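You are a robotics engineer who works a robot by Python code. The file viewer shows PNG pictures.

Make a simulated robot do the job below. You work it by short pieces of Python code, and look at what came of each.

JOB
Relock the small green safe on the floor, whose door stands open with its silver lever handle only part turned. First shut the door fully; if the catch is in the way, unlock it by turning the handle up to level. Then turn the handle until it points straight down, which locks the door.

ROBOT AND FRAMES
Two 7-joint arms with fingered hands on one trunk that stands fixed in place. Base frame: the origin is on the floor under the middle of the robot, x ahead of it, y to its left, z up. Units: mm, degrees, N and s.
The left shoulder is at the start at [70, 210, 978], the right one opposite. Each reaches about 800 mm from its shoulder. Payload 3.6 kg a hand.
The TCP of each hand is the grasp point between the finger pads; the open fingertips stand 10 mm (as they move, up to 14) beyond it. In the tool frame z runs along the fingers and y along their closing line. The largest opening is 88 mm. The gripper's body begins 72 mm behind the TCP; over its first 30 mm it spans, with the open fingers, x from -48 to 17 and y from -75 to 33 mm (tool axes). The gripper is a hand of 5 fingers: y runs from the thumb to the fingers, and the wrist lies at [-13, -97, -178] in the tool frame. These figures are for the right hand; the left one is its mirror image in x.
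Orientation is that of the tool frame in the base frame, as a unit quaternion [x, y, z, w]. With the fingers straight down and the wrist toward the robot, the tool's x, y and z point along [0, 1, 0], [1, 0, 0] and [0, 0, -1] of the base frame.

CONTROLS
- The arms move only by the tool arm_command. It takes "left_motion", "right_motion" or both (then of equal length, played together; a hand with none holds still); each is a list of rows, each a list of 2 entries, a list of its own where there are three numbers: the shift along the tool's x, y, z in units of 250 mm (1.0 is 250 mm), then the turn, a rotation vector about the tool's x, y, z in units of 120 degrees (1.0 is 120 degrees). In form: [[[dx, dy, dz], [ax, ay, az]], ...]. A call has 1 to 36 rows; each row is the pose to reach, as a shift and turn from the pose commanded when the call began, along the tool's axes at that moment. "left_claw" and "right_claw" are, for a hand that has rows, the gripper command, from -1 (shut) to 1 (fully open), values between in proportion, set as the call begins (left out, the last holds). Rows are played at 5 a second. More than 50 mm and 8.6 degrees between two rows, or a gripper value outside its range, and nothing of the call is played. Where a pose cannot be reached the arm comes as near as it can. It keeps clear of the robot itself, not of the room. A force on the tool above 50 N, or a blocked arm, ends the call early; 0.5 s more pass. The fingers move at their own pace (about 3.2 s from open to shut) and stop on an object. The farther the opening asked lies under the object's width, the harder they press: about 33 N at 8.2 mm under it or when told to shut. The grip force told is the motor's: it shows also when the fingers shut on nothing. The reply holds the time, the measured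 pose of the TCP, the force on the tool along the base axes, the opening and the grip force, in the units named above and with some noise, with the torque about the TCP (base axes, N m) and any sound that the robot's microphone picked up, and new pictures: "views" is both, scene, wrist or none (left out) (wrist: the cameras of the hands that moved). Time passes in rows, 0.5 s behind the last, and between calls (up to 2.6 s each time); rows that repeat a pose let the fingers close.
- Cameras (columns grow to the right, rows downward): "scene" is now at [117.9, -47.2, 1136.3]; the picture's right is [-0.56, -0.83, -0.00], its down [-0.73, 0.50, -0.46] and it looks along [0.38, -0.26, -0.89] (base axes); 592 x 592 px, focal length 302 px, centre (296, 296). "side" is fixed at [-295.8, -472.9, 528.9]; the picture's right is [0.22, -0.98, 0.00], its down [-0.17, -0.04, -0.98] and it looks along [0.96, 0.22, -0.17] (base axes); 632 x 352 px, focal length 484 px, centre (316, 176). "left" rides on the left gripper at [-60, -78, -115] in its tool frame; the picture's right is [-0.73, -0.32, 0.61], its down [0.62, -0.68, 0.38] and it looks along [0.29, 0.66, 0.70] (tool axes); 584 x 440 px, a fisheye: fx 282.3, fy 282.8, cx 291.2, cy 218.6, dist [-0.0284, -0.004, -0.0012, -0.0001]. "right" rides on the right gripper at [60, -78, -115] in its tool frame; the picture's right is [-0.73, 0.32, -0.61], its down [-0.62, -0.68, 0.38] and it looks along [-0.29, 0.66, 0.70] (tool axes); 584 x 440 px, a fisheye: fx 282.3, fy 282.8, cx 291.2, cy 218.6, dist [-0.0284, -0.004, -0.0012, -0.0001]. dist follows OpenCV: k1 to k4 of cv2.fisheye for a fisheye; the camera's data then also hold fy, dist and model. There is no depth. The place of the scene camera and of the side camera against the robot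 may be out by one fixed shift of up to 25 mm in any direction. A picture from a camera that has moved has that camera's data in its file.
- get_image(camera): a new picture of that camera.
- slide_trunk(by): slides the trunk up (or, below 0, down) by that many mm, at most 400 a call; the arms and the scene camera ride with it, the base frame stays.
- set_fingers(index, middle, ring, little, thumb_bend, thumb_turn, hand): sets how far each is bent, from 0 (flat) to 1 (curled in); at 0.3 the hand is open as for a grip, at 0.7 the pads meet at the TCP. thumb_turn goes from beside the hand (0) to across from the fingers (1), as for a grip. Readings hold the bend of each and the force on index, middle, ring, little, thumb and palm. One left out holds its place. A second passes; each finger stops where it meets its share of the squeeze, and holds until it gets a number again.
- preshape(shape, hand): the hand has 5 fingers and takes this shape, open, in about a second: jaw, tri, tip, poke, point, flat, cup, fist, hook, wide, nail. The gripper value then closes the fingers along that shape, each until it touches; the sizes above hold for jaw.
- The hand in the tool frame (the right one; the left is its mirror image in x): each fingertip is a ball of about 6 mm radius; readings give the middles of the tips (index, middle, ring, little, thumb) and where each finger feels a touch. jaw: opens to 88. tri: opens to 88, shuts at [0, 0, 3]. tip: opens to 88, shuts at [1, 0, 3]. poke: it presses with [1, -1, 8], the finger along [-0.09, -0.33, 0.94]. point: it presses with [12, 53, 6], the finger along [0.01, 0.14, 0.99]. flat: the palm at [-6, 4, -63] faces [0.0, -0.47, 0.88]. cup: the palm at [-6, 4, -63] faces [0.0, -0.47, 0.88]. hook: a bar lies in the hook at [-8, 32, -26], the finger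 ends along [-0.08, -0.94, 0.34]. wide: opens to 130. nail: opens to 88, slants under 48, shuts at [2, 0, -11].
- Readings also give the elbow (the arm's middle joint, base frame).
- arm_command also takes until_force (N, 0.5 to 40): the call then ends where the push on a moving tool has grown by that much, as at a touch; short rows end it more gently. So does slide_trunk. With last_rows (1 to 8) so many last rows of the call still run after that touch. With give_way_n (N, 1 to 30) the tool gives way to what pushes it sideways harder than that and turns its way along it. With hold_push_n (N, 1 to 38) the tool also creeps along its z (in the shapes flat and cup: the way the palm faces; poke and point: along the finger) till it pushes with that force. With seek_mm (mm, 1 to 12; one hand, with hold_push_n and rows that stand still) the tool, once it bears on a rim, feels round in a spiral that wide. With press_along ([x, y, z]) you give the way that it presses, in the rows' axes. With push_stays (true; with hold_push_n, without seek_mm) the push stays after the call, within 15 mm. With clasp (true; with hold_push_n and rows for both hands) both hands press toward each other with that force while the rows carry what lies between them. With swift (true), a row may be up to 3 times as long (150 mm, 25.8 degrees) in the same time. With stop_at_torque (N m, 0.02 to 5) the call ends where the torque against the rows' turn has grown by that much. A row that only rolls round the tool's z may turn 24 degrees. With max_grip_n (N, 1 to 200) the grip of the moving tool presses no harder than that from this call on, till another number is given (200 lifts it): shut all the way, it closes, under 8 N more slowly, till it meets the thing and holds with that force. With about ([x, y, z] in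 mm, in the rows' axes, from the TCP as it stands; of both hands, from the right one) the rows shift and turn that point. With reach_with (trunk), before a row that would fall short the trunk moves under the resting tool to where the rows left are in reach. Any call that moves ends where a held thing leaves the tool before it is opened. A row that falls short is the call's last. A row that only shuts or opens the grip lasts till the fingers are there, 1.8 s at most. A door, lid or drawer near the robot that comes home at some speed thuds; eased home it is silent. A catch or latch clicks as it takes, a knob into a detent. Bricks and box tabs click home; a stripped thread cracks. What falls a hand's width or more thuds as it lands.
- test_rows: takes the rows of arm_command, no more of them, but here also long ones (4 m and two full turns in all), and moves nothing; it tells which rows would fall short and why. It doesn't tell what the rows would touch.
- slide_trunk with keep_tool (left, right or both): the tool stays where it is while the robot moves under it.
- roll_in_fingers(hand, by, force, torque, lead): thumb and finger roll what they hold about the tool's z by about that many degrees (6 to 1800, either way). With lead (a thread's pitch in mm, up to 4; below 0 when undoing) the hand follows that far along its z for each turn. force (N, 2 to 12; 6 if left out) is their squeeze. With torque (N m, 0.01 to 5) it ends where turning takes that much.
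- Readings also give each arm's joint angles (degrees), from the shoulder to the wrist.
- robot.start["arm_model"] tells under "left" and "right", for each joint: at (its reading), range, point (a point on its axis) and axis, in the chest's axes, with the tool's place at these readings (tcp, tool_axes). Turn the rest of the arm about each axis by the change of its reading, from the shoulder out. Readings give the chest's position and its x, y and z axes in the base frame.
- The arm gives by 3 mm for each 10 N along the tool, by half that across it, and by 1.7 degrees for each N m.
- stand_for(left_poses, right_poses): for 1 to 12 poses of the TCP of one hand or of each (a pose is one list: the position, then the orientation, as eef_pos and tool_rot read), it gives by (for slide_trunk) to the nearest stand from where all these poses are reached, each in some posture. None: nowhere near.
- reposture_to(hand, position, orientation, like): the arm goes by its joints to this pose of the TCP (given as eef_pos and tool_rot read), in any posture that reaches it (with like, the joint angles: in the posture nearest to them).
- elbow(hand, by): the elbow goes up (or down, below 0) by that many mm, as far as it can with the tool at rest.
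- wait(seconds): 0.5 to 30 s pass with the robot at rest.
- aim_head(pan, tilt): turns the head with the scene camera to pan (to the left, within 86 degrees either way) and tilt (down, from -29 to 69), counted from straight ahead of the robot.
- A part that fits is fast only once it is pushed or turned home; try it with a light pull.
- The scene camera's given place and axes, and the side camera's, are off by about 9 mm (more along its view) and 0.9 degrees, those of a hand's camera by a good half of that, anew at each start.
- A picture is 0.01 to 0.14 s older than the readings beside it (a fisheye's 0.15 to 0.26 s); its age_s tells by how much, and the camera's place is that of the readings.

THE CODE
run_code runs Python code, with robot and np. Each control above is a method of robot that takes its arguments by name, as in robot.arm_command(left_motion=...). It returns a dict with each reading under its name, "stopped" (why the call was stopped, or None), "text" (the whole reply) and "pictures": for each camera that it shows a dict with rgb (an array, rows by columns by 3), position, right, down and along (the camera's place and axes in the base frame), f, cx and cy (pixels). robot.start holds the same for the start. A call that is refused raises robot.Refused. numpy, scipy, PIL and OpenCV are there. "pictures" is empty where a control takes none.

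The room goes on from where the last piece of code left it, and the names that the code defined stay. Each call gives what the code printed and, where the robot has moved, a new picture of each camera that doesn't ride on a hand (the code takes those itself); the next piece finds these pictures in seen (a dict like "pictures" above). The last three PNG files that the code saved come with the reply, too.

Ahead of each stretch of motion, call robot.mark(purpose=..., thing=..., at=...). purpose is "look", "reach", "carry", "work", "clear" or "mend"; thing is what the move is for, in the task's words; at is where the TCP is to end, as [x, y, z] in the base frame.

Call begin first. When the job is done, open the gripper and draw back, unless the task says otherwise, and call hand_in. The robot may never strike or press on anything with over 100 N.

Request:
begin()

```text
The code runs in /workdir/runs/start0.
time_s: 0.0
left_eef_pos: [409.1, -27.9, 578.8]
left_tool_rot: [0.707, 0.708, 0.0, -0.001]
left_wrist_force: [0.4, -0.2, 0.3]
left_torque: [-0.02, 0.02, 0.02]
left_finger_gap: 88.1
left_finger_force: 0.0
left_shape: jaw
left_bend: [0.3, 0.3, 0.3, 0.3, 0.3, 0.97]
left_finger forces: [0.0, 0.0, 0.0, 0.1, 0.0, 0.0]
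left_fingertips: [[-5.8, 49.1, 1.8], [8.7, 49.9, 3.1], [22.4, 50.2, 0.6], [36.1, 47.4, -15.3], [-0.6, -50.0, 0.9]]
left_joint angles: [-1.8, -8.1, -37.8, 108.2, -28.5, -80.5, 32.7]
left_elbow: [83.2, 151.1, 674.1]
right_eef_pos: [262.2, -316.1, 490.4]
right_tool_rot: [0.707, 0.707, 0.001, -0.001]
right_wrist_force: [-0.1, -0.6, -0.4]
right_torque: [-0.02, 0.02, 0.01]
right_finger_gap: 88.0
right_finger_force: 0.1
right_shape: jaw
right_bend: [0.3, 0.3, 0.3, 0.3, 0.3, 0.97]
right_finger forces: [0.1, 0.0, 0.0, 0.1, 0.1, 0.1]
right_fingertips: [[5.6, 49.0, 1.7], [-9.3, 49.5, 3.0], [-23.3, 50.2, -0.2], [-36.1, 48.1, -16.2], [-0.1, -50.0, 1.7]]
right_joint angles: [-48.0, 39.1, 0.9, 121.4, 7.1, -35.5, 33.1]
right_elbow: [-85.3, -403.8, 800.5]
trunk travel left (down, up): [-514.0, 426.0]
chest position: [1.1, -1.3, 977.6]
chest axes: [[1.0, 0.0, -0.0006], [0.0, 1.0, 0.0014], [0.0006, -0.0014, 1.0]]
head pan, tilt: [-34.2, 62.4]
at 0 s; pictures: scene, side
```

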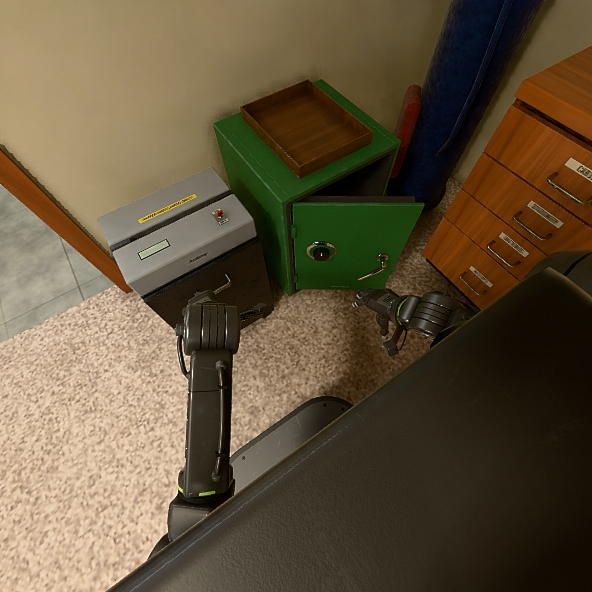

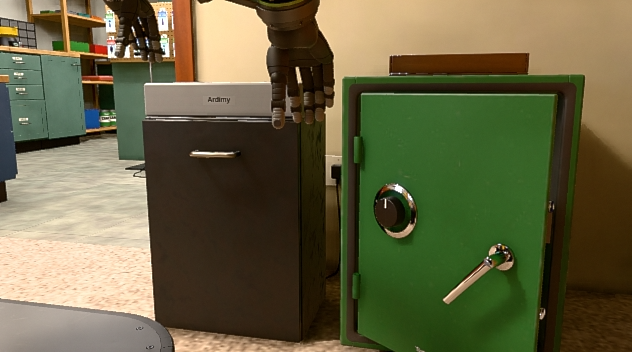

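```python
from PIL import Image
import cv2, json
print(robot.start.keys())
P={}
for c in ['scene','side','left','right']:
    r=robot.get_image(camera=c)
    p=r['pictures'][c]; P[c]=p
    print(c,{k:(v if k!='rgb' else v.shape) for k,v in p.items()})
def up(img,box,s,name):
    im=Image.fromarray(img).crop(box); im=im.resize((im.width*s,im.height*s),Image.BICUBIC); im.save(name)
up(P['scene']['rgb'],(200,60,460,320),4,'a.png')
up(P['side']['rgb'],(320,40,620,352),4,'b.png')
up(P['right']['rgb'],(0,0,584,440),2,'c.png')
print(robot.start['arm_model'])
```

```text
dict_keys(['stopped', 'text', 'time_s', 'left_eef_pos', 'left_tool_rot', 'left_wrist_force', 'left_torque', 'left_finger_gap', 'left_finger_force', 'left_shape', 'left_bend', 'left_finger forces', 'left_fingertips', 'left_joint angles', 'left_elbow', 'right_eef_pos', 'right_tool_rot', 'right_wrist_force', 'right_torque', 'right_finger_gap', 'right_finger_force', 'right_shape', 'right_bend', 'right_finger forces', 'right_fingertips', 'right_joint angles', 'right_elbow', 'trunk travel left (down, up)', 'chest position', 'chest axes', 'head pan, tilt', 'pictures', 'arm_model'])
scene {'position': array([ 117.9,  -47.2, 1136.3]), 'right': array([-5.617e-01, -8.273e-01, -8.000e-04]), 'down': array([-0.7337,  0.4986, -0.4615]), 'along': array([ 0.3822, -0.2586, -0.8871]), 'f': 301.7, 'cx': 296.0, 'cy': 296.0, 'age_s': 0.04, 'rgb': (592, 592, 3)}
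side {'position': array([-295.8, -472.9,  528.9]), 'right': array([ 0.2216, -0.9751,  0.    ]), 'down': array([-0.1681, -0.0382, -0.985 ]), 'along': array([ 0.9605,  0.2183, -0.1724]), 'f': 483.6, 'cx': 316.0, 'cy': 176.0, 'age_s': 0.07, 'rgb': (352, 632, 3)}
left {'position': array([330.8, -88.6, 692.7]), 'right': array([-0.3219, -0.7249, -0.609 ]), 'down': array([-0.6813,  0.6241, -0.3827]), 'along': array([ 0.6574,  0.2917, -0.6947]), 'f': 282.3, 'cx': 291.2, 'cy': 218.6, 'fy': 282.8, 'dist': array([-0.0284, -0.004 , -0.0012, -0.0001]), 'model': 'fisheye', 'age_s': 0.235, 'rgb': (440, 584, 3)}
right {'position': array([ 184.2, -255.8,  607.3]), 'right': array([ 0.3243, -0.7266,  0.6057]), 'down': array([-0.6803, -0.6241, -0.3844]), 'along': array([ 0.6572, -0.2874, -0.6967]), 'f': 282.3, 'cx': 291.2, 'cy': 218.6, 'fy': 282.8, 'dist': array([-0.0284, -0.004 , -0.0012, -0.0001]), 'model': 'fisheye', 'age_s': 0.195, 'rgb': (440, 584, 3)}
{'left': {'at': [-1.8, -8.09, -37.81, 108.17, -28.54, -80.48, 32.72], 'range': [[-66.0, 170.0], [-23.0, 147.0], [-147.0, 147.0], [2.0, 144.0], [-164.0, 164.0], [-81.0, 81.0], [-172.0, 172.0]], 'point': [[69.4, 143.7, 0.0], [69.4, 211.6, -0.1], [66.6, 198.6, -91.2], [83.2, 150.4, -301.8], [160.5, 91.3, -294.3], [311.5, -14.1, -221.4], [344.6, -14.1, -265.3]], 'axis': [[0.0, -1.0, 0.0014], [0.9995, 0.0, -0.0308], [0.0305, 0.1421, 0.9894], [-0.6093, -0.782, 0.1311], [-0.7623, 0.5323, -0.3682], [-0.4311, -0.8419, -0.3246], [-0.6022, 0.0005, 0.7984]], 'slides': [False, False, False, False, False, False, False], 'tcp': [408.5, -26.8, -399.1], 'tool_axes': [[-0.0006, 1.0, -0.0011], [1.0, 0.0006, 0.0005], [0.0005, -0.0011, -1.0]]}, 'right': {'at': [-47.97, 39.15, 0.93, 121.43, 7.12, -35.54, 33.14], 'range': [[-66.0, 170.0], [-23.0, 147.0], [-147.0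, 147.0], [2.0, 144.0], [-164.0, 164.0], [-81.0, 81.0], [-172.0, 172.0]], 'point': [[69.4, -141.0, 0.4], [69.4, -208.9, 0.5], [16.5, -267.1, -47.3], [-87.5, -403.2, -180.1], [-9.6, -389.5, -237.4], [164.3, -326.5, -308.1], [197.4, -326.6, -352.0]], 'axis': [[0.0, -1.0, 0.0014], [-0.67, 0.001, 0.7424], [-0.5757, -0.632, -0.5187], [0.4577, -0.7748, 0.4361], [0.8783, 0.318, -0.357], [0.4371, -0.8365, 0.3304], [0.6022, -0.0007, -0.7984]], 'slides': [False, False, False, False, False, False, False], 'tcp': [261.3, -314.1, -485.9], 'tool_axes': [[-0.0008, 1.0, -0.0014], [1.0, 0.0008, 0.0005], [0.0005, -0.0014, -1.0]]}}
at 0 s; pictures: a.png, b.png, c.png
```

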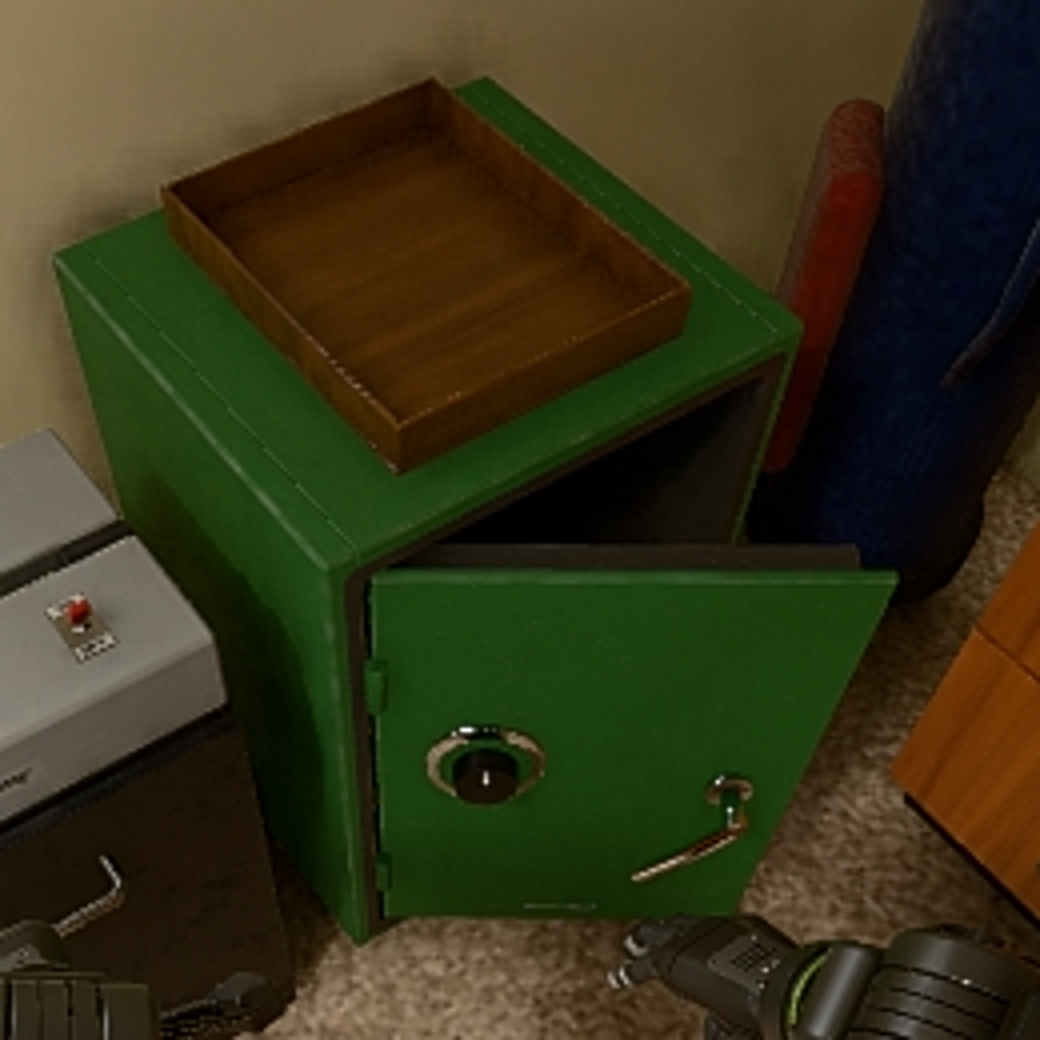

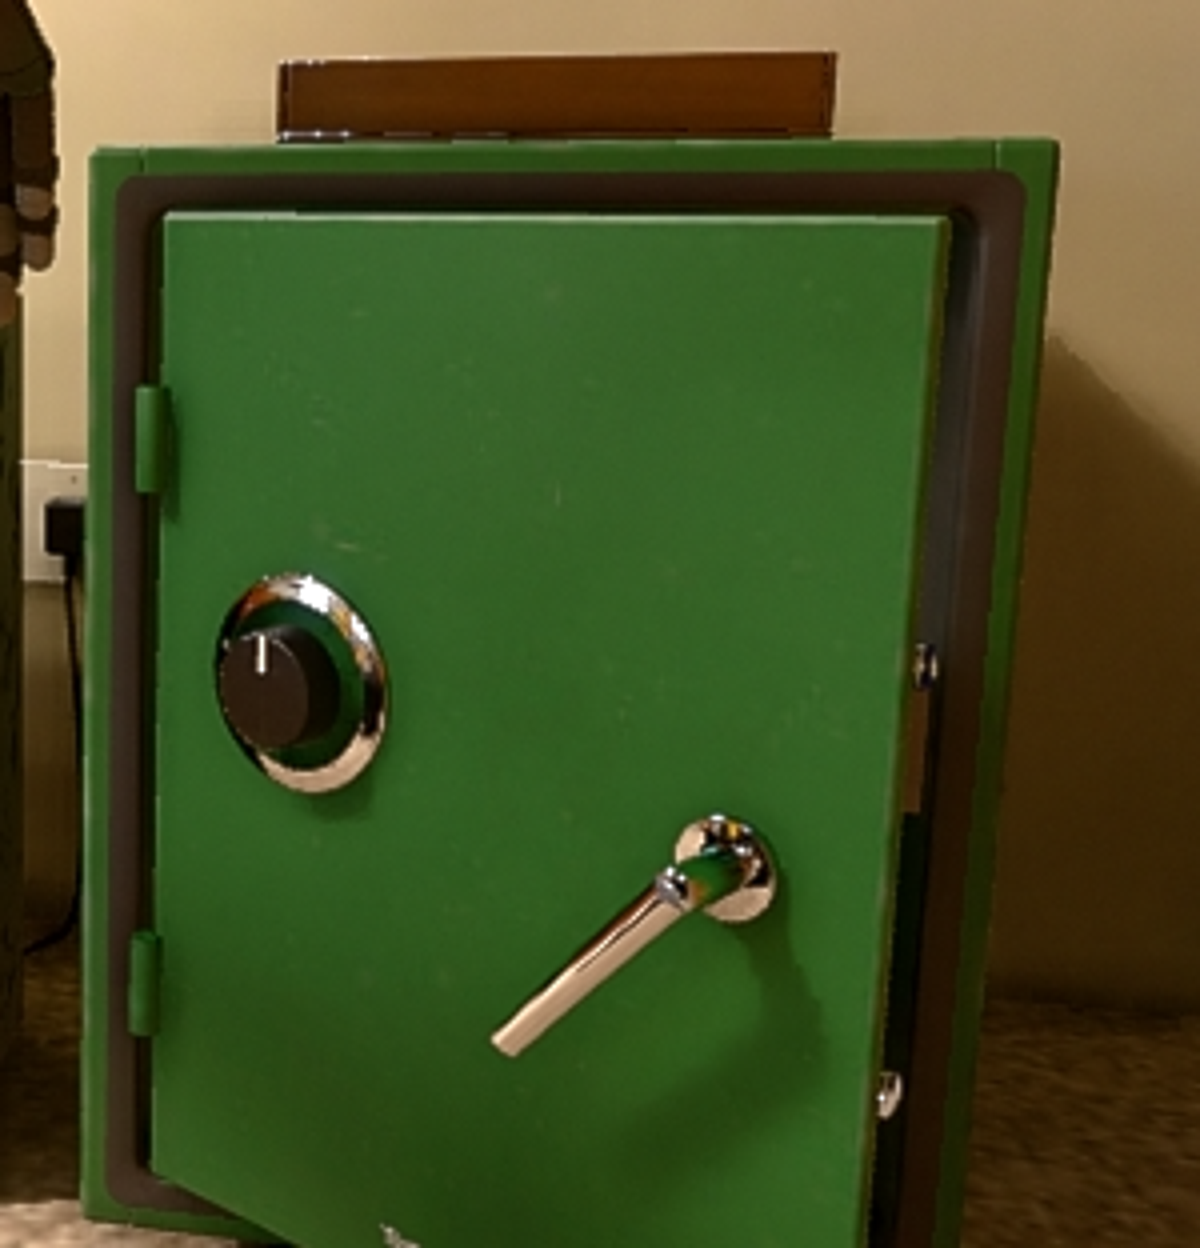

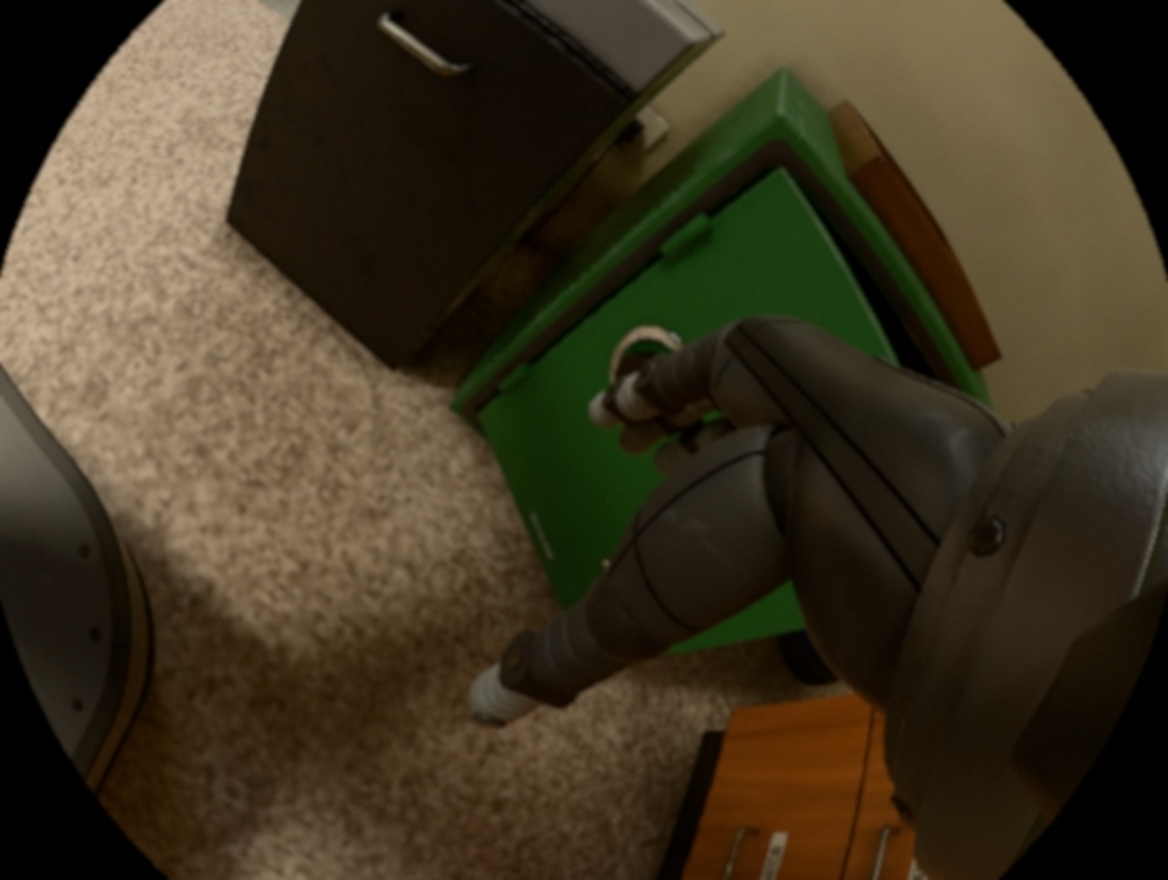

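```python
def ray(p,u,v):
    if p.get('model')=='fisheye':
        K=np.array([[p['f'],0,p['cx']],[0,p['fy'],p['cy']],[0,0,1]])
        x,y=cv2.fisheye.undistortPoints(np.array([[[u,v]]],float),K,np.array(p['dist'],float))[0,0]
    else:
        x,y=(u-p['cx'])/p['f'],(v-p['cy'])/p['f']
    d=np.array(p['right'])*x+np.array(p['down'])*y+np.array(p['along'])
    return np.array(p['position'],float),d/np.linalg.norm(d)
def proj(p,X):
    d=np.array(X,float)-p['position']
    c=np.array([d@p['right'],d@p['down'],d@p['along']])
    if p.get('model')=='fisheye':
        r=np.hypot(c[0],c[1]); th=np.arctan2(r,c[2]); k=p['dist']
        td=th*(1+k[0]*th**2+k[1]*th**4+k[2]*th**6+k[3]*th**8)
        return np.array([p['cx']+p['f']*td*c[0]/r,p['cy']+p['fy']*td*c[1]/r])
    return np.array([p['cx']+p['f']*c[0]/c[2],p['cy']+p['f']*c[1]/c[2]])
def tri(rays):
    A=np.zeros((3,3));b=np.zeros(3)
    for o,d in rays:
        M=np.eye(3)-np.outer(d,d);A+=M;b+=M@o
    X=np.linalg.solve(A,b)
    return X,[round(float(np.linalg.norm(np.cross(X-o,d))),1) for o,d in rays]
np.set_printoptions(precision=2,suppress=True,linewidth=150)
sc=lambda x,y:(200+x/4-.5,60+y/4-.5)
sd=lambda x,y:(320+x/4-.5,40+y/4-.5)
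rt=lambda x,y:(x/2-.5,y/2-.5)
F={'bodyTL':dict(scene=sc(337,568),side=sd(92,150),right=rt(783,118)),
'bodyTR':dict(scene=sc(803,328),side=sd(1060,140)),
'bodyBL':dict(scene=sc(360,944),side=sd(82,1218),right=rt(452,405)),
'doorTL':dict(scene=sc(374,580),side=sd(165,215),right=rt(780,170)),
'doorTR':dict(scene=sc(897,582),side=sd(940,219)),
'doorBL':dict(scene=sc(385,917),side=sd(152,1170),right=rt(480,415)),
'hingeU':dict(scene=sc(376,686),side=sd(150,438),right=rt(686,234)),
'hingeL':dict(scene=sc(383,873),side=sd(143,984),right=rt(514,378)),
'rose':dict(scene=sc(730,790),side=sd(727,868)),
'hub':dict(scene=sc(736,828),side=sd(672,886)),
'tip':dict(scene=sc(634,879),side=sd(503,1046)),
'dial':dict(scene=sc(486,783),side=sd(262,692)),
'dialring':dict(scene=sc(485,763),side=sd(303,683)),
}
X={}
for k,v in F.items():
    X[k],e=tri([ray(P[c],*uv) for c,uv in v.items()])
    print(k,X[k],e, tri([ray(P[c],*uv) for c,uv in v.items() if c!='right'])[0])
up(P['left']['rgb'],(0,0,584,440),2,'c.png')
up(P['side']['rgb'],(430,180,590,340),7,'b.png')
up(P['scene']['rgb'],(340,230,420,310),12,'a.png')
```

```text
bodyTL [ 605.8  -324.06  556.  ] [18.7, 5.8, 13.5] [ 602.44 -329.1   561.36]
bodyTR [ 610.36 -735.68  563.48] [9.9, 9.9] [ 610.36 -735.68  563.48]
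bodyBL [ 609.39 -325.04   32.41] [22.3, 13.5, 17.9] [ 601.99 -333.15   32.39]
doorTL [ 610.59 -355.66  525.31] [17.6, 3.6, 14.6] [ 606.77 -361.19  530.94]
doorTR [ 411.62 -645.9   531.96] [10.4, 10.4] [ 411.62 -645.9   531.96]
doorBL [ 608.66 -358.05   59.62] [20.0, 9.6, 16.3] [ 602.61 -365.83   60.69]
hingeU [ 604.16 -350.59  425.91] [18.7, 4.9, 14.6] [ 601.64 -357.75  428.36]
hingeL [ 601.97 -351.72  159.82] [20.2, 8.3, 16.9] [ 597.48 -360.24  160.39]
rose [ 436.54 -599.79  294.57] [13.1, 13.1] [ 436.54 -599.79  294.57]
hub [ 404.18 -576.72  297.17] [13.3, 13.3] [ 404.18 -576.72  297.17]
tip [ 443.03 -522.58  212.93] [12.2, 12.2] [ 443.03 -522.58  212.93]
dial [ 538.52 -419.7   326.31] [13.8, 13.8] [ 538.52 -419.7   326.31]
dialring [ 556.83 -434.06  325.39] [11.1, 11.1] [ 556.83 -434.06  325.39]
at 0 s; pictures: c.png, b.png, a.png
```

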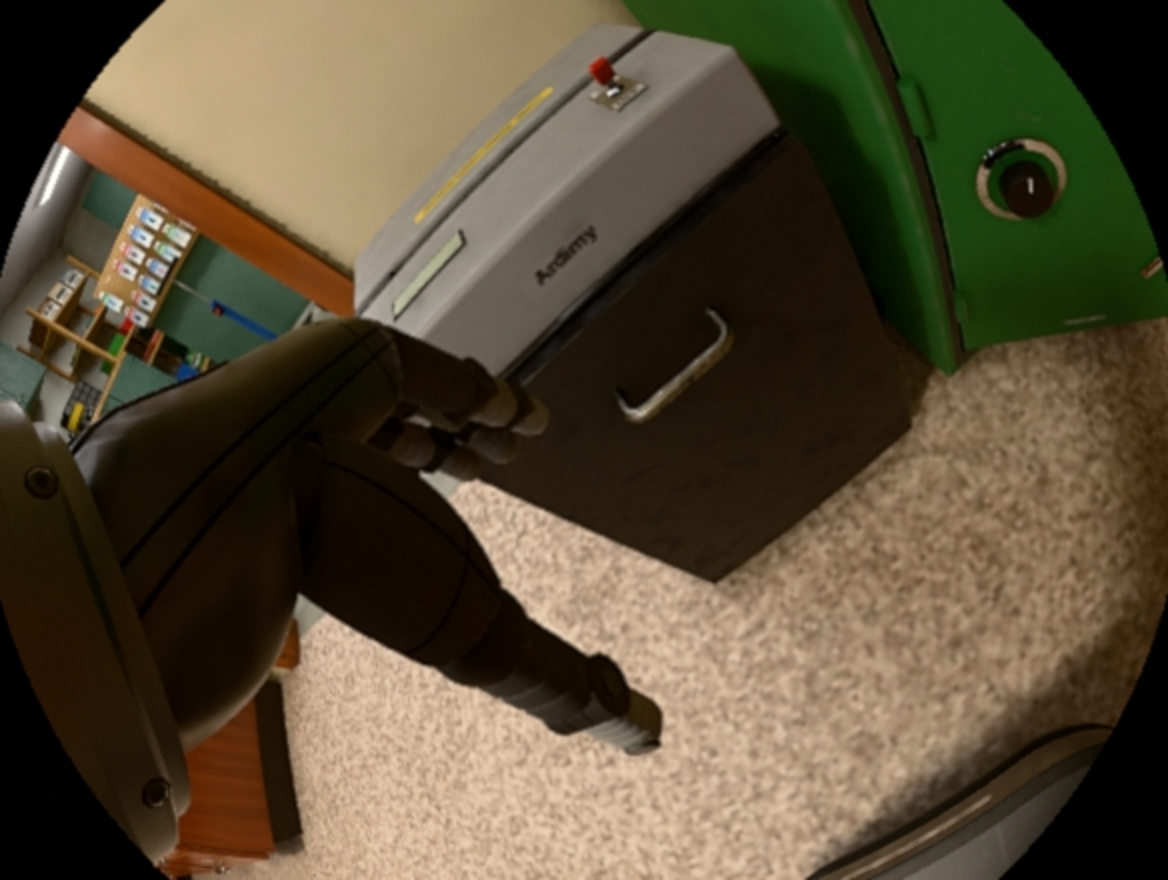

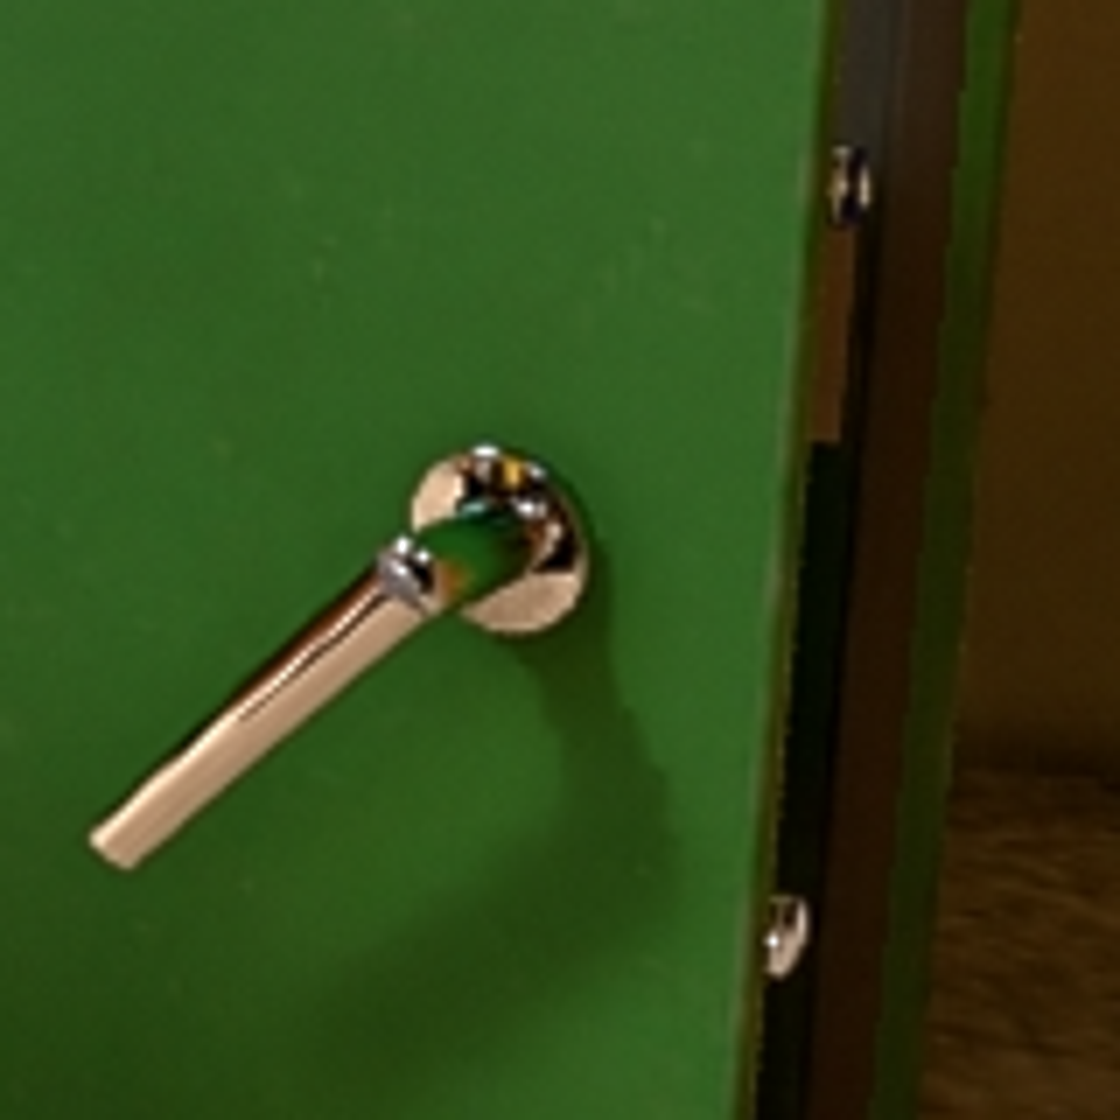

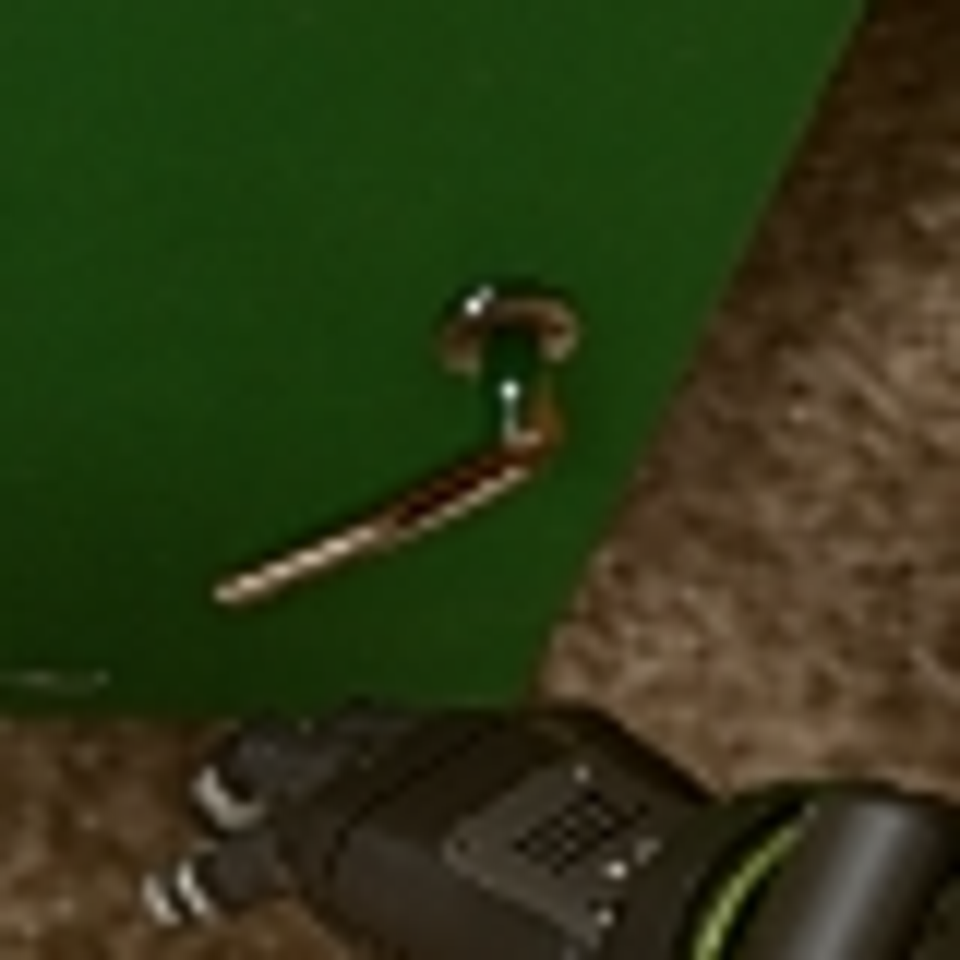

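```python
from scipy.spatial.transform import Rotation as Rot
from PIL import ImageDraw
S=robot.start
def tips(r,h):
    R=Rot.from_quat(r[h+'_tool_rot']).as_matrix()
    return np.array(r[h+'_eef_pos'])+np.array(r[h+'_fingertips'])@R.T
def over(p,box,s,pts,name=None):
    im=Image.fromarray(p['rgb']).crop(box); im=im.resize((im.width*s,im.height*s),Image.BICUBIC)
    im=Image.fromarray((255*(np.array(im)/255.)**0.7).astype(np.uint8))
    d=ImageDraw.Draw(im)
    for i,x in enumerate(pts):
        u,v=proj(p,x);u=(u+.5-box[0])*s;v=(v+.5-box[1])*s
        d.ellipse((u-3,v-3,u+3,v+3),outline='cyan');d.text((u+4,v),str(i),fill='cyan')
    if name: im.save(name)
    return im
T=np.vstack([tips(S,'right'),tips(S,'left')])
over(P['side'],(90,0,350,140),5,T,'a.png')
over(P['scene'],(170,260,430,380),5,T,'b.png')
over(P['right'],(200,120,440,400),4,T[:5],'c.png')
print(T)
```

```text
[[ 311.2  -310.5   488.72]
 [ 311.7  -325.39  487.37]
 [ 312.4  -339.4   490.53]
 [ 310.3  -352.25  506.5 ]
 [ 212.2  -316.2   488.7 ]
 [ 458.21  -33.63  576.92]
 [ 458.98  -19.13  575.64]
 [ 459.27   -5.43  578.16]
 [ 456.47    8.25  594.08]
 [ 359.1   -28.57  577.97]]
at 0 s; pictures: a.png, b.png, c.png
```

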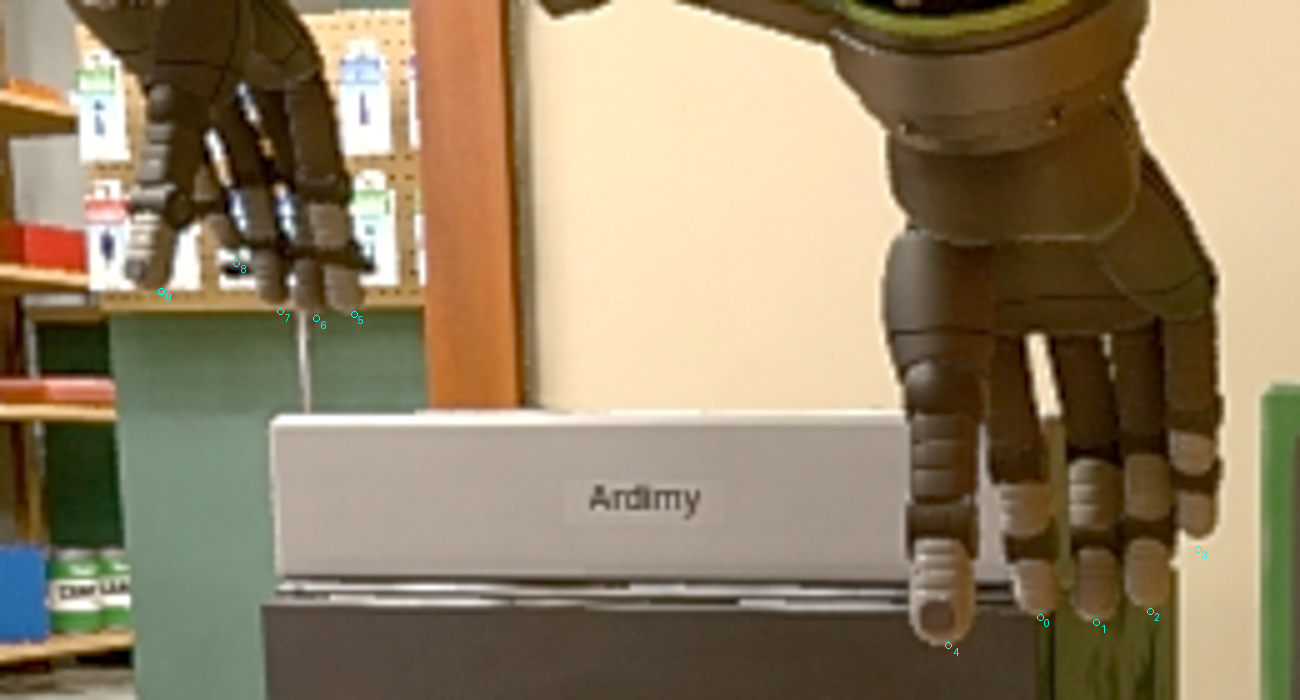

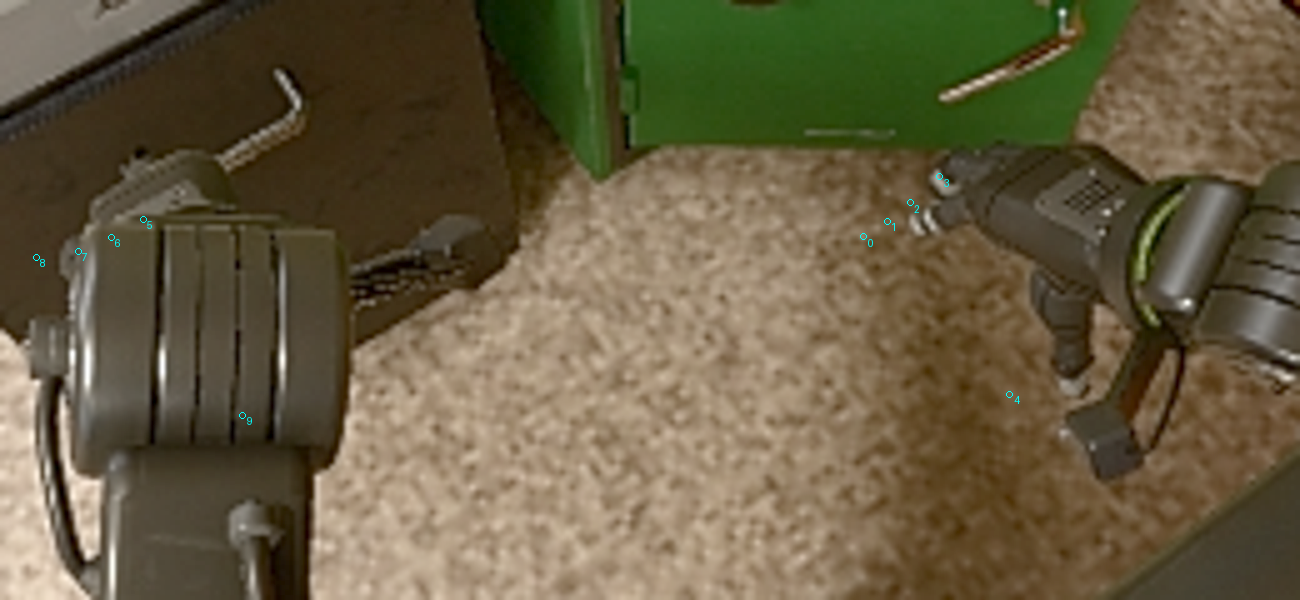

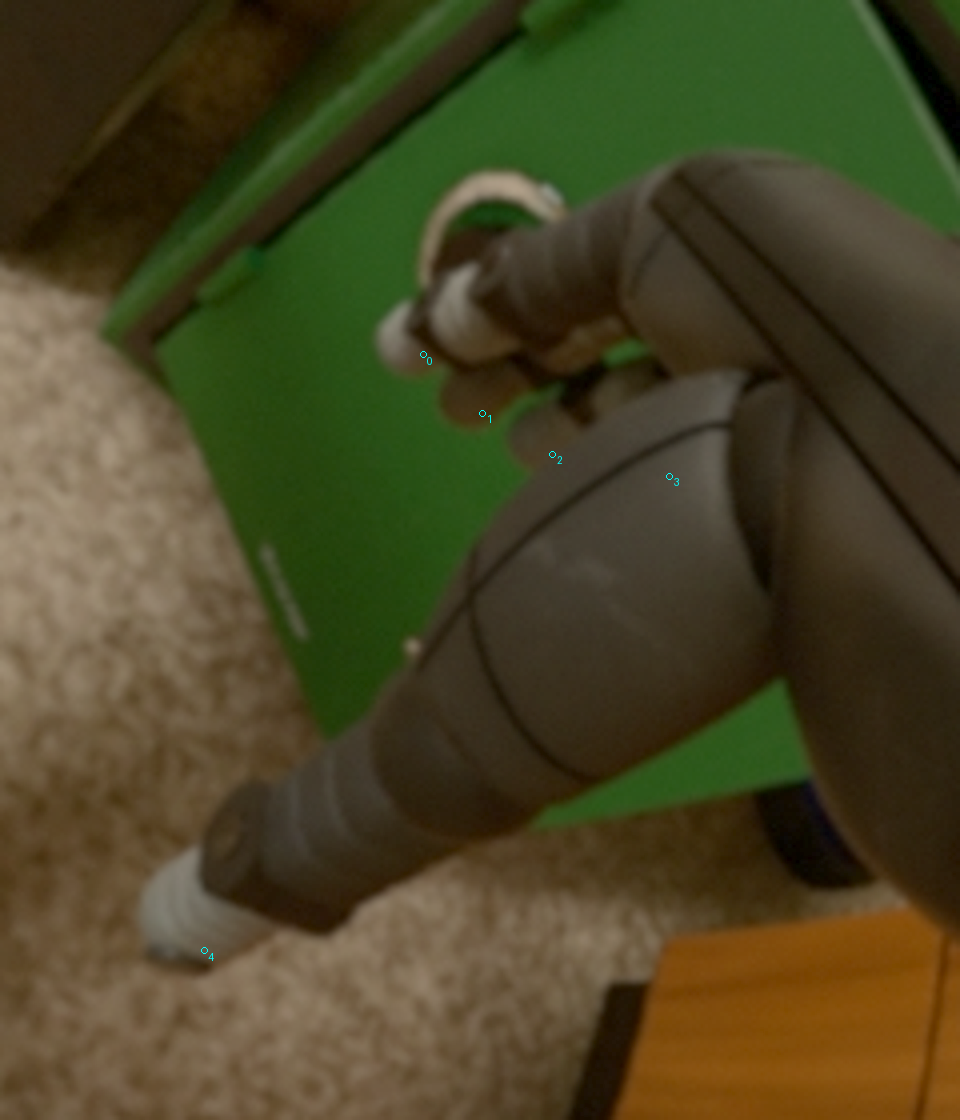

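```python
from scipy.optimize import least_squares
lf=rt
F['bodyBL']['left']=lf(949,376)
F['doorBL']['left']=lf(966,349)
F['hingeU']['left']=lf(915,108)
F['hingeL']['left']=lf(961,306)
F['dial']['left']=lf(1030,193)
F['dialring']['left']=lf(1021,180)
F['tip']['left']=lf(1143,274)
F['tip']['right']=(200+408/4-.5,120+646/4-.5)
F['logo']=dict(scene=sc(560,907),left=lf(1084,321),right=rt(541,536))
F['shrBR']=dict(scene=(170+519/5-.5,260+246/5-.5),left=lf(911,424),right=rt(393,367),side=(302,339))
F['shrBL']=dict(left=lf(715,582),right=rt(227,218))
F['shrTR']=dict(scene=sc(213,638),left=lf(736,50),right=rt(712,38))
s5=lambda x,y:(90+x/5-.5,y/5-.5)
c5=lambda x,y:(170+x/5-.5,260+y/5-.5)
r4=lambda x,y:(200+x/4-.5,120+y/4-.5)
KN=[('side',T[0],s5(1034,591)),('side',T[1],s5(1095,597)),('side',T[2],s5(1147,584)),('side',T[3],s5(1195,517)),('side',T[4],s5(941,615)),
('side',T[5],s5(343,294)),('side',T[6],s5(307,296)),('side',T[7],s5(271,287)),('side',T[9],s5(146,268)),
('scene',T[0],c5(922,224)),('scene',T[4],c5(1072,384)),('scene',P['right']['position'],c5(1096,435)),
('right',T[0],r4(410,339)),('right',T[1],r4(473,396)),('right',T[2],r4(541,437)),('right',T[4],r4(188,920))]
def corr(p,x):
    q=dict(p);R=Rot.from_rotvec(np.radians(x[3:6])).as_matrix()
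    q['position']=p['position']+x[:3]
    for k in['right','down','along']:q[k]=R@p[k]
    return q
cams=['scene','side','left','right'];keys=[k for k in F if k!='shrTR']
def res(x):
    C={c:corr(P[c],x[6*i:6*i+6]) for i,c in enumerate(cams)}
    Y={k:x[24+3*i:27+3*i] for i,k in enumerate(keys)}
    r=[]
    for i,c in enumerate(cams):
        r+=list(x[6*i:6*i+3]/(13 if i<2 else 3.5))+list(x[6*i+3:6*i+6]/(.6 if i<2 else .35))
    for k in keys:
        for c,uv in F[k].items(): r+=list((proj(C[c],Y[k])-uv)/0.8)
    for c,x3,uv in KN: r+=list((proj(C[c],x3)-uv)/(1.2 if c!='right' else 3))
    for a,b in[('bodyTL','bodyBL'),('doorTL','doorBL'),('hingeU','hingeL')]: r+=list((Y[a]-Y[b])[:2]/2)
    for a,b in[('bodyTL','bodyTR'),('doorTL','doorTR'),('rose','hub'),('dial','dialring')]: r.append((Y[a]-Y[b])[2]/1.5)
    return np.array(r)
x0=np.concatenate([np.zeros(24)]+[tri([ray(P[c],*uv) for c,uv in F[k].items()])[0] for k in keys])
s=least_squares(res,x0,loss='soft_l1')
print(s.cost,s.x[:24].reshape(4,6))
Y={k:s.x[24+3*i:27+3*i] for i,k in enumerate(keys)}
CX={c:s.x[6*i:6*i+6] for i,c in enumerate(cams)}
C={c:corr(P[c],CX[c]) for c in cams}
for k in keys: print(k,Y[k],{c:np.round(proj(C[c],Y[k])-uv,1).tolist() for c,uv in F[k].items()})
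for c,x3,uv in KN: print(c,proj(C[c],x3)-uv)
def onz(p,uv,z):
    o,d=ray(p,*uv);return o+d*(z-o[2])/d[2]
print('cab',onz(C['scene'],(423,254),50),onz(C['scene'],(480,309),50),onz(C['scene'],(426,260),0),onz(C['right'],rt(703,732),0),onz(C['right'],rt(660,878),0))
print(tri([ray(C['scene'],423,254),ray(C['right'],*rt(733,710))]))
```

```text
27.777135334213398 [[13.48 15.96  2.7   1.05  0.12  0.34]
 [ 9.89 -0.67 -6.76  0.18  0.11  0.17]
 [ 0.39 -0.68 -2.88 -0.32  0.05 -0.35]
 [-4.46 -0.79  4.07 -0.38  0.16  0.3 ]]
bodyTL [ 633.08 -315.29  547.34] {'scene': [-1.0, 0.2], 'side': [1.1, 0.1], 'right': [-0.2, -0.7]}
bodyTR [ 634.81 -729.59  547.37] {'scene': [0.5, -0.3], 'side': [-0.2, 0.2]}
bodyBL [ 634.59 -313.23    2.98] {'scene': [-0.4, 0.3], 'side': [1.1, -0.7], 'right': [-1.6, 0.6], 'left': [0.7, -0.0]}
doorTL [ 633.98 -348.05  516.08] {'scene': [0.2, 0.3], 'side': [-0.0, 0.6], 'right': [0.6, -0.5]}
doorTR [ 432.31 -638.72  516.21] {'scene': [0.1, -0.1], 'side': [-0.1, 0.1]}
doorBL [ 633.83 -347.96   32.68] {'scene': [0.2, -0.2], 'side': [0.2, 0.1], 'right': [-0.8, -0.5], 'left': [0.2, -0.3]}
hingeU [ 628.66 -342.56  412.45] {'scene': [-0.0, 0.3], 'side': [-0.2, -0.2], 'right': [0.1, 0.5], 'left': [-0.2, -0.0]}
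hingeL [ 628.41 -342.63  135.74] {'scene': [-0.1, -0.2], 'side': [0.0, 0.0], 'right': [0.4, -0.1], 'left': [-0.0, 0.4]}
rose [ 458.36 -588.85  274.9 ] {'scene': [0.1, 0.3], 'side': [0.1, -0.4]}
hub [ 428.12 -565.87  275.67] {'scene': [-0.6, 0.2], 'side': [0.2, 0.2]}
tip [ 466.97 -510.52  190.99] {'scene': [0.4, -0.2], 'side': [-0.0, 0.0], 'left': [-0.2, 0.8], 'right': [0.5, -0.2]}
dial [ 565.14 -406.36  306.92] {'scene': [-0.1, 0.4], 'side': [1.3, -0.4], 'left': [-0.4, 1.2]}
dialring [ 583.41 -420.02  306.42] {'scene': [0.2, -0.2], 'side': [-0.5, 0.1], 'left': [0.2, -0.6]}
logo [ 532.17 -493.15   54.23] {'scene': [-0.3, 0.2], 'left': [0.1, -0.5], 'right': [-0.2, 0.1]}
shrBR [ 619.67 -225.14    9.92] {'scene': [-0.2, -0.2], 'left': [0.0, -0.2], 'right': [1.1, 0.6], 'side': [-3.6, 0.1]}
shrBL [619.12 107.1    7.65] {'left': [0.0, -0.3], 'right': [-0.3, -0.0]}
side [ 0.26 -0.18]
side [-0.46 -0.24]
side [ 0.05 -0.08]
side [0.12 0.58]
side [-0.29  0.05]
side [ 0.04 -0.53]
side [-0.31  0.06]
side [-0.47  0.47]
side [-0.13 -0.37]
scene [1.68 0.18]
scene [ 1.45 -0.22]
scene [-1.99 -2.19]
right [0.41 1.12]
right [-0.97  1.24]
right [-0.85  1.25]
right [ 0.78 -1.77]
cab [ 457.12 -890.48   50.  ] [ 143.66 -888.36   50.  ] [ 441.17 -917.9     0.  ] [ 445.98 -915.22    0.  ] [ 192.21 -923.54    0.  ]
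(array([ 436.3 , -824.71,  130.09]), [4.0, 4.0])
at 0 s; pictures: none, as the robot has not moved
```

```python
H=np.array([628.5,-342.6,0.])
def door_axes(a):
    a=np.radians(a)
    u=np.array([-np.sin(a),-np.cos(a),0]); n=np.array([np.cos(a),-np.sin(a),0])  # u: hinge->free edge, n: inward
    return u,n
A0=np.degrees(np.arctan2(*(-(Y['doorTR']-Y['doorTL'])[:2])))
u,n=door_axes(A0);print(A0)
for k in['doorTL','doorTR','rose','hub','tip','dial','dialring','logo']: print(k,(Y[k]-H)@u,(Y[k]-H)@n,Y[k][2])
G=dict(hu=297.7,hn=-37.,hz=275.3)
def pose(a,phi,r=62,back=0):
    u,n=door_axes(a);hub=H+G['hu']*u+G['hn']*n+[0,0,G['hz']]
    p=np.radians(phi);l=-u*np.cos(p)-np.array([0,0,1])*np.sin(p)
    x=-l;z=n;y=np.cross(z,x)
    return hub+r*l-back*n,np.column_stack([x,y,z])
def pl(p): return list(map(float,p[0]))+list(map(float,Rot.from_matrix(p[1]).as_quat()))
ps=[pose(A0,51,back=90),pose(A0,51),pose(A0,25),pose(A0,0),pose(17,0),pose(0,0),pose(-2,0),pose(0,45),pose(-2,92),pose(0,90,back=100)]
for p in ps: print(p[0],p[0]+p[1]@[-13,-97,-178])
print(robot.stand_for(right_poses=[pl(p) for p in ps]))
for z in (150,200,250,300): print(z,onz(C['scene'],(330,397),z),onz(C['scene'],(232,456),z),onz(C['right'],rt(110,540),z),onz(C['side'],(150,320),z))
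```

```text
34.75417199191694
doorTL 1.3537733500159304 7.612165106982041 516.0822192908166
doorTR 355.1384128478548 7.612165106982043 516.214205222596
rose 299.3095653601989 0.5858860008001506 274.89715973429287
hub 297.6675805428667 -37.35704616324246 275.6661796052367
tip 230.04966797796192 -36.98875746296996 190.98735824514074
dial 88.50572708558829 -15.710279958982717 306.9206557442142
dialring 89.31386148411286 7.092435430196422 306.424723864649
logo 178.60778597055267 6.6822510810667195 54.227423799446655
[ 376.69 -482.74  227.12] [ 278.08 -312.61  278.06]
[ 450.64 -534.04  227.12] [ 352.03 -363.92  278.06]
[ 460.43 -519.93  249.1 ] [ 344.27 -375.1   331.52]
[ 463.74 -515.16  275.3 ] [ 324.9  -403.01  372.3 ]
[ 524.2  -557.18  275.3 ] [ 357.78 -492.71  372.3 ]
[ 591.5 -578.3  275.3] [ 413.5 -565.3  372.3]
[ 599.75 -579.45  275.3 ] [ 421.4  -572.67  372.3 ]
[ 591.5  -596.46  231.46] [ 413.5  -518.68  290.86]
[ 601.99 -643.57  213.34] [ 420.73 -553.36  196.96]
[ 491.5 -640.3  213.3] [ 313.5 -543.3  200.3]
{'stopped': None, 'text': 'by: None', 'by': None, 'pictures': {}}
150 [ 199.62 -187.73  150.  ] [226.69 146.41 150.  ] [ 208.71 -133.62  150.  ] [378.88 -37.52 150.  ]
200 [ 196.17 -179.82  200.  ] [221.88 137.43 200.  ] [ 205.57 -146.94  200.  ] [289.56 -96.1  200.  ]
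250 [ 192.72 -171.9   250.  ] [217.06 128.45 250.  ] [ 202.44 -160.27  250.  ] [ 200.24 -154.69  250.  ]
300 [ 189.27 -163.99  300.  ] [212.24 119.47 300.  ] [ 199.3 -173.6  300. ] [ 110.92 -213.28  300.  ]
at 0 s; pictures: scene, side
```

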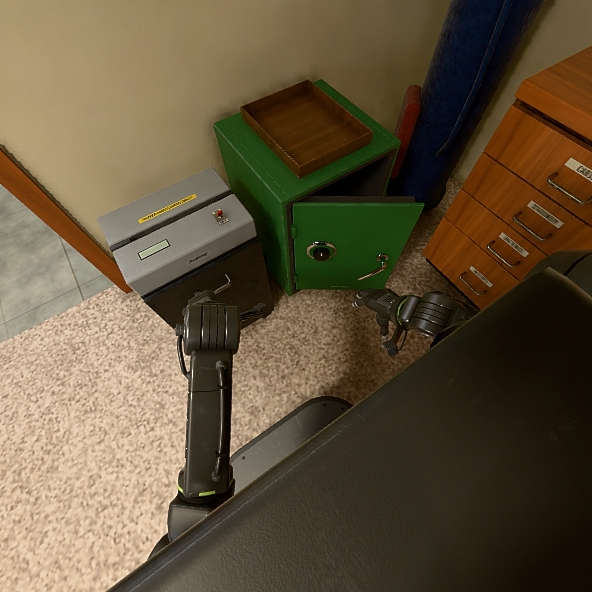

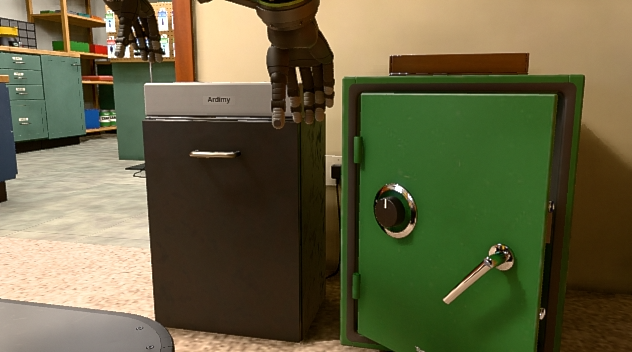

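```python
for p in ps: print(robot.stand_for(right_poses=[pl(p)])['by'],end=' ')
AM=robot.start['arm_model']
def fk(q,h='right'):
    m=AM[h];R=np.eye(3);t=np.zeros(3);pts=[]
    for i in range(7):
        p=np.array(m['point'][i]);a=np.array(m['axis'][i]);a=a/np.linalg.norm(a)
        pts.append(R@p+t)
        Ri=cv2.Rodrigues(a*np.radians(q[i]-m['at'][i]))[0]
        t=t+R@(p-Ri@p);R=R@Ri
    return R@np.array(m['tcp'])+t,R@np.array(m['tool_axes']).T,np.array(pts)
CH0=np.array(S['chest position'])
def ik(p,dz,q0,h='right',w=0.02):
    rg=np.array(AM[h]['range']);ch=CH0+[0,0,dz];mid=rg.mean(1);half=(rg[:,1]-rg[:,0])/2
    def f(q):
        t,R,_=fk(q,h)
        return np.concatenate([t+ch-p[0],200*cv2.Rodrigues(R@p[1].T)[0].ravel(),w*0.2*(q-q0),1.0*((q-mid)/half)**5])
    s=least_squares(f,np.clip(q0,rg[:,0]+.1,rg[:,1]-.1),bounds=(rg[:,0],rg[:,1]))
    return s.x,np.linalg.norm(s.fun[:6]),fk(s.x,h)[2][3]+ch
q0=np.array(S['right_joint angles'])
for dz in(-400,-450,-500):
    print('\ndz',dz);q=q0
    for p in ps:
        q,e,el=ik(p,dz,q);print(q,round(e,1),el)
```

```text
-400.0 -300.0 -300.0 -300.0 -400.0 -500.0 -500.0 -500.0 -500.0 -500.0 
dz -400
[ -8.91 -17.99  35.46 113.02 -51.01 -37.38 168.83] 0.0 [  48.17 -131.84  280.86]
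[ 11.57 -14.97  47.97  97.26 -50.06 -30.9  157.16] 0.0 [ 150.43 -152.21  286.15]
[ 11.54 -13.28  46.3  106.75 -20.93 -47.75 153.06] 0.0 [ 151.19 -160.54  284.83]
[ 17.28 -13.2   54.04 112.72  -0.06 -62.97 152.64] 0.0 [ 177.4  -163.39  292.85]
[ 20.3    5.44  52.06  93.38  19.32 -67.57 140.41] 0.0 [ 192.79 -262.46  300.07]
[ 27.24  23.91  41.57  65.2   38.25 -65.18 127.46] 0.0 [ 214.88 -352.5   345.95]
[ 29.    25.95  39.83  60.85  40.5  -64.65 125.11] 0.0 [ 220.06 -361.5   355.11]
[ 19.77  20.77  33.86  61.6   27.09 -26.91 104.21] 0.0 [ 188.59 -334.48  321.98]
[37.1  31.99 18.4  11.17  1.89 31.05 98.69] 16.4 [ 246.74 -380.75  391.45]
[ 30.13  35.98  19.43   2.    -0.17  50.93 108.96] 30.7 [ 216.22 -398.54  382.44]

dz -450
[-10.37 -14.39  31.24 122.12 -45.12 -47.82 163.01] 0.0 [  41.07 -148.92  227.49]
[  8.68 -11.15  40.72 105.99 -44.31 -42.71 154.09] 0.0 [ 138.58 -169.84  230.24]
[ 13.35 -11.81  44.07 113.88 -21.15 -57.4  151.6 ] 0.0 [ 161.4  -167.59  236.71]
[ 22.87 -13.11  54.49 118.66  -3.77 -72.12 151.06] 0.0 [ 204.56 -164.01  254.46]
[ 18.09  11.45  45.69  99.14  20.68 -73.41 150.86] 0.0 [ 182.19 -291.84  252.7 ]
[ 21.11  34.91  27.47  72.02  49.02 -63.46 143.18] 0.0 [ 182.67 -397.04  310.17]
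[ 21.97  38.85  22.21  68.02  54.8  -60.75 142.11] 0.0 [ 182.51 -411.48  323.34]
[ 15.28  27.46  25.21  71.71  21.24 -33.25 124.07] 0.0 [ 166.37 -362.99  278.2 ]
[ 29.45  30.23  24.31  31.35  -3.86  20.23 103.47] 0.0 [ 221.16 -375.28  315.88]
[  0.38  25.08  33.87  68.74   2.67   6.13 107.77] 0.0 [  96.71 -355.28  257.45]

dz -500
[ -8.74 -11.73  29.67 130.   -40.87 -57.26 156.17] 0.0 [  49.69 -162.32  174.35]
[  9.45  -8.33  37.46 113.21 -40.46 -52.34 149.12] 0.0 [ 143.82 -183.61  179.93]
[ 18.41 -11.43  44.1  119.53 -22.28 -66.01 147.06] 0.0 [ 186.84 -169.61  195.6 ]
[ 37.59 -17.03  61.8  123.07 -11.31 -79.3  139.47] 0.0 [ 265.17 -145.12  248.2 ]
[101.19   1.46 120.14 103.28 -35.31 -66.6   66.85] 0.0 [ 373.53 -243.11  523.57]
[101.2   16.19 124.09  76.65 -52.15 -66.16  66.52] 0.0 [ 356.05 -318.85  518.54]
[100.49  17.71 124.42  72.82 -53.9  -66.29  67.47] 0.0 [ 353.64 -326.37  514.33]
[ 81.73   4.63 116.15  79.15  -8.68 -52.27  23.76] 0.0 [ 369.25 -261.1   422.12]
[ 53.91  12.73  95.16  50.84  56.26 -39.94 -32.92] 0.0 [ 305.86 -306.28  303.87]
[ 46.52   3.73  96.41  79.5   49.62 -52.96 -11.54] 0.0 [ 289.29 -259.29  266.67]
at 0 s; pictures: scene, side
```

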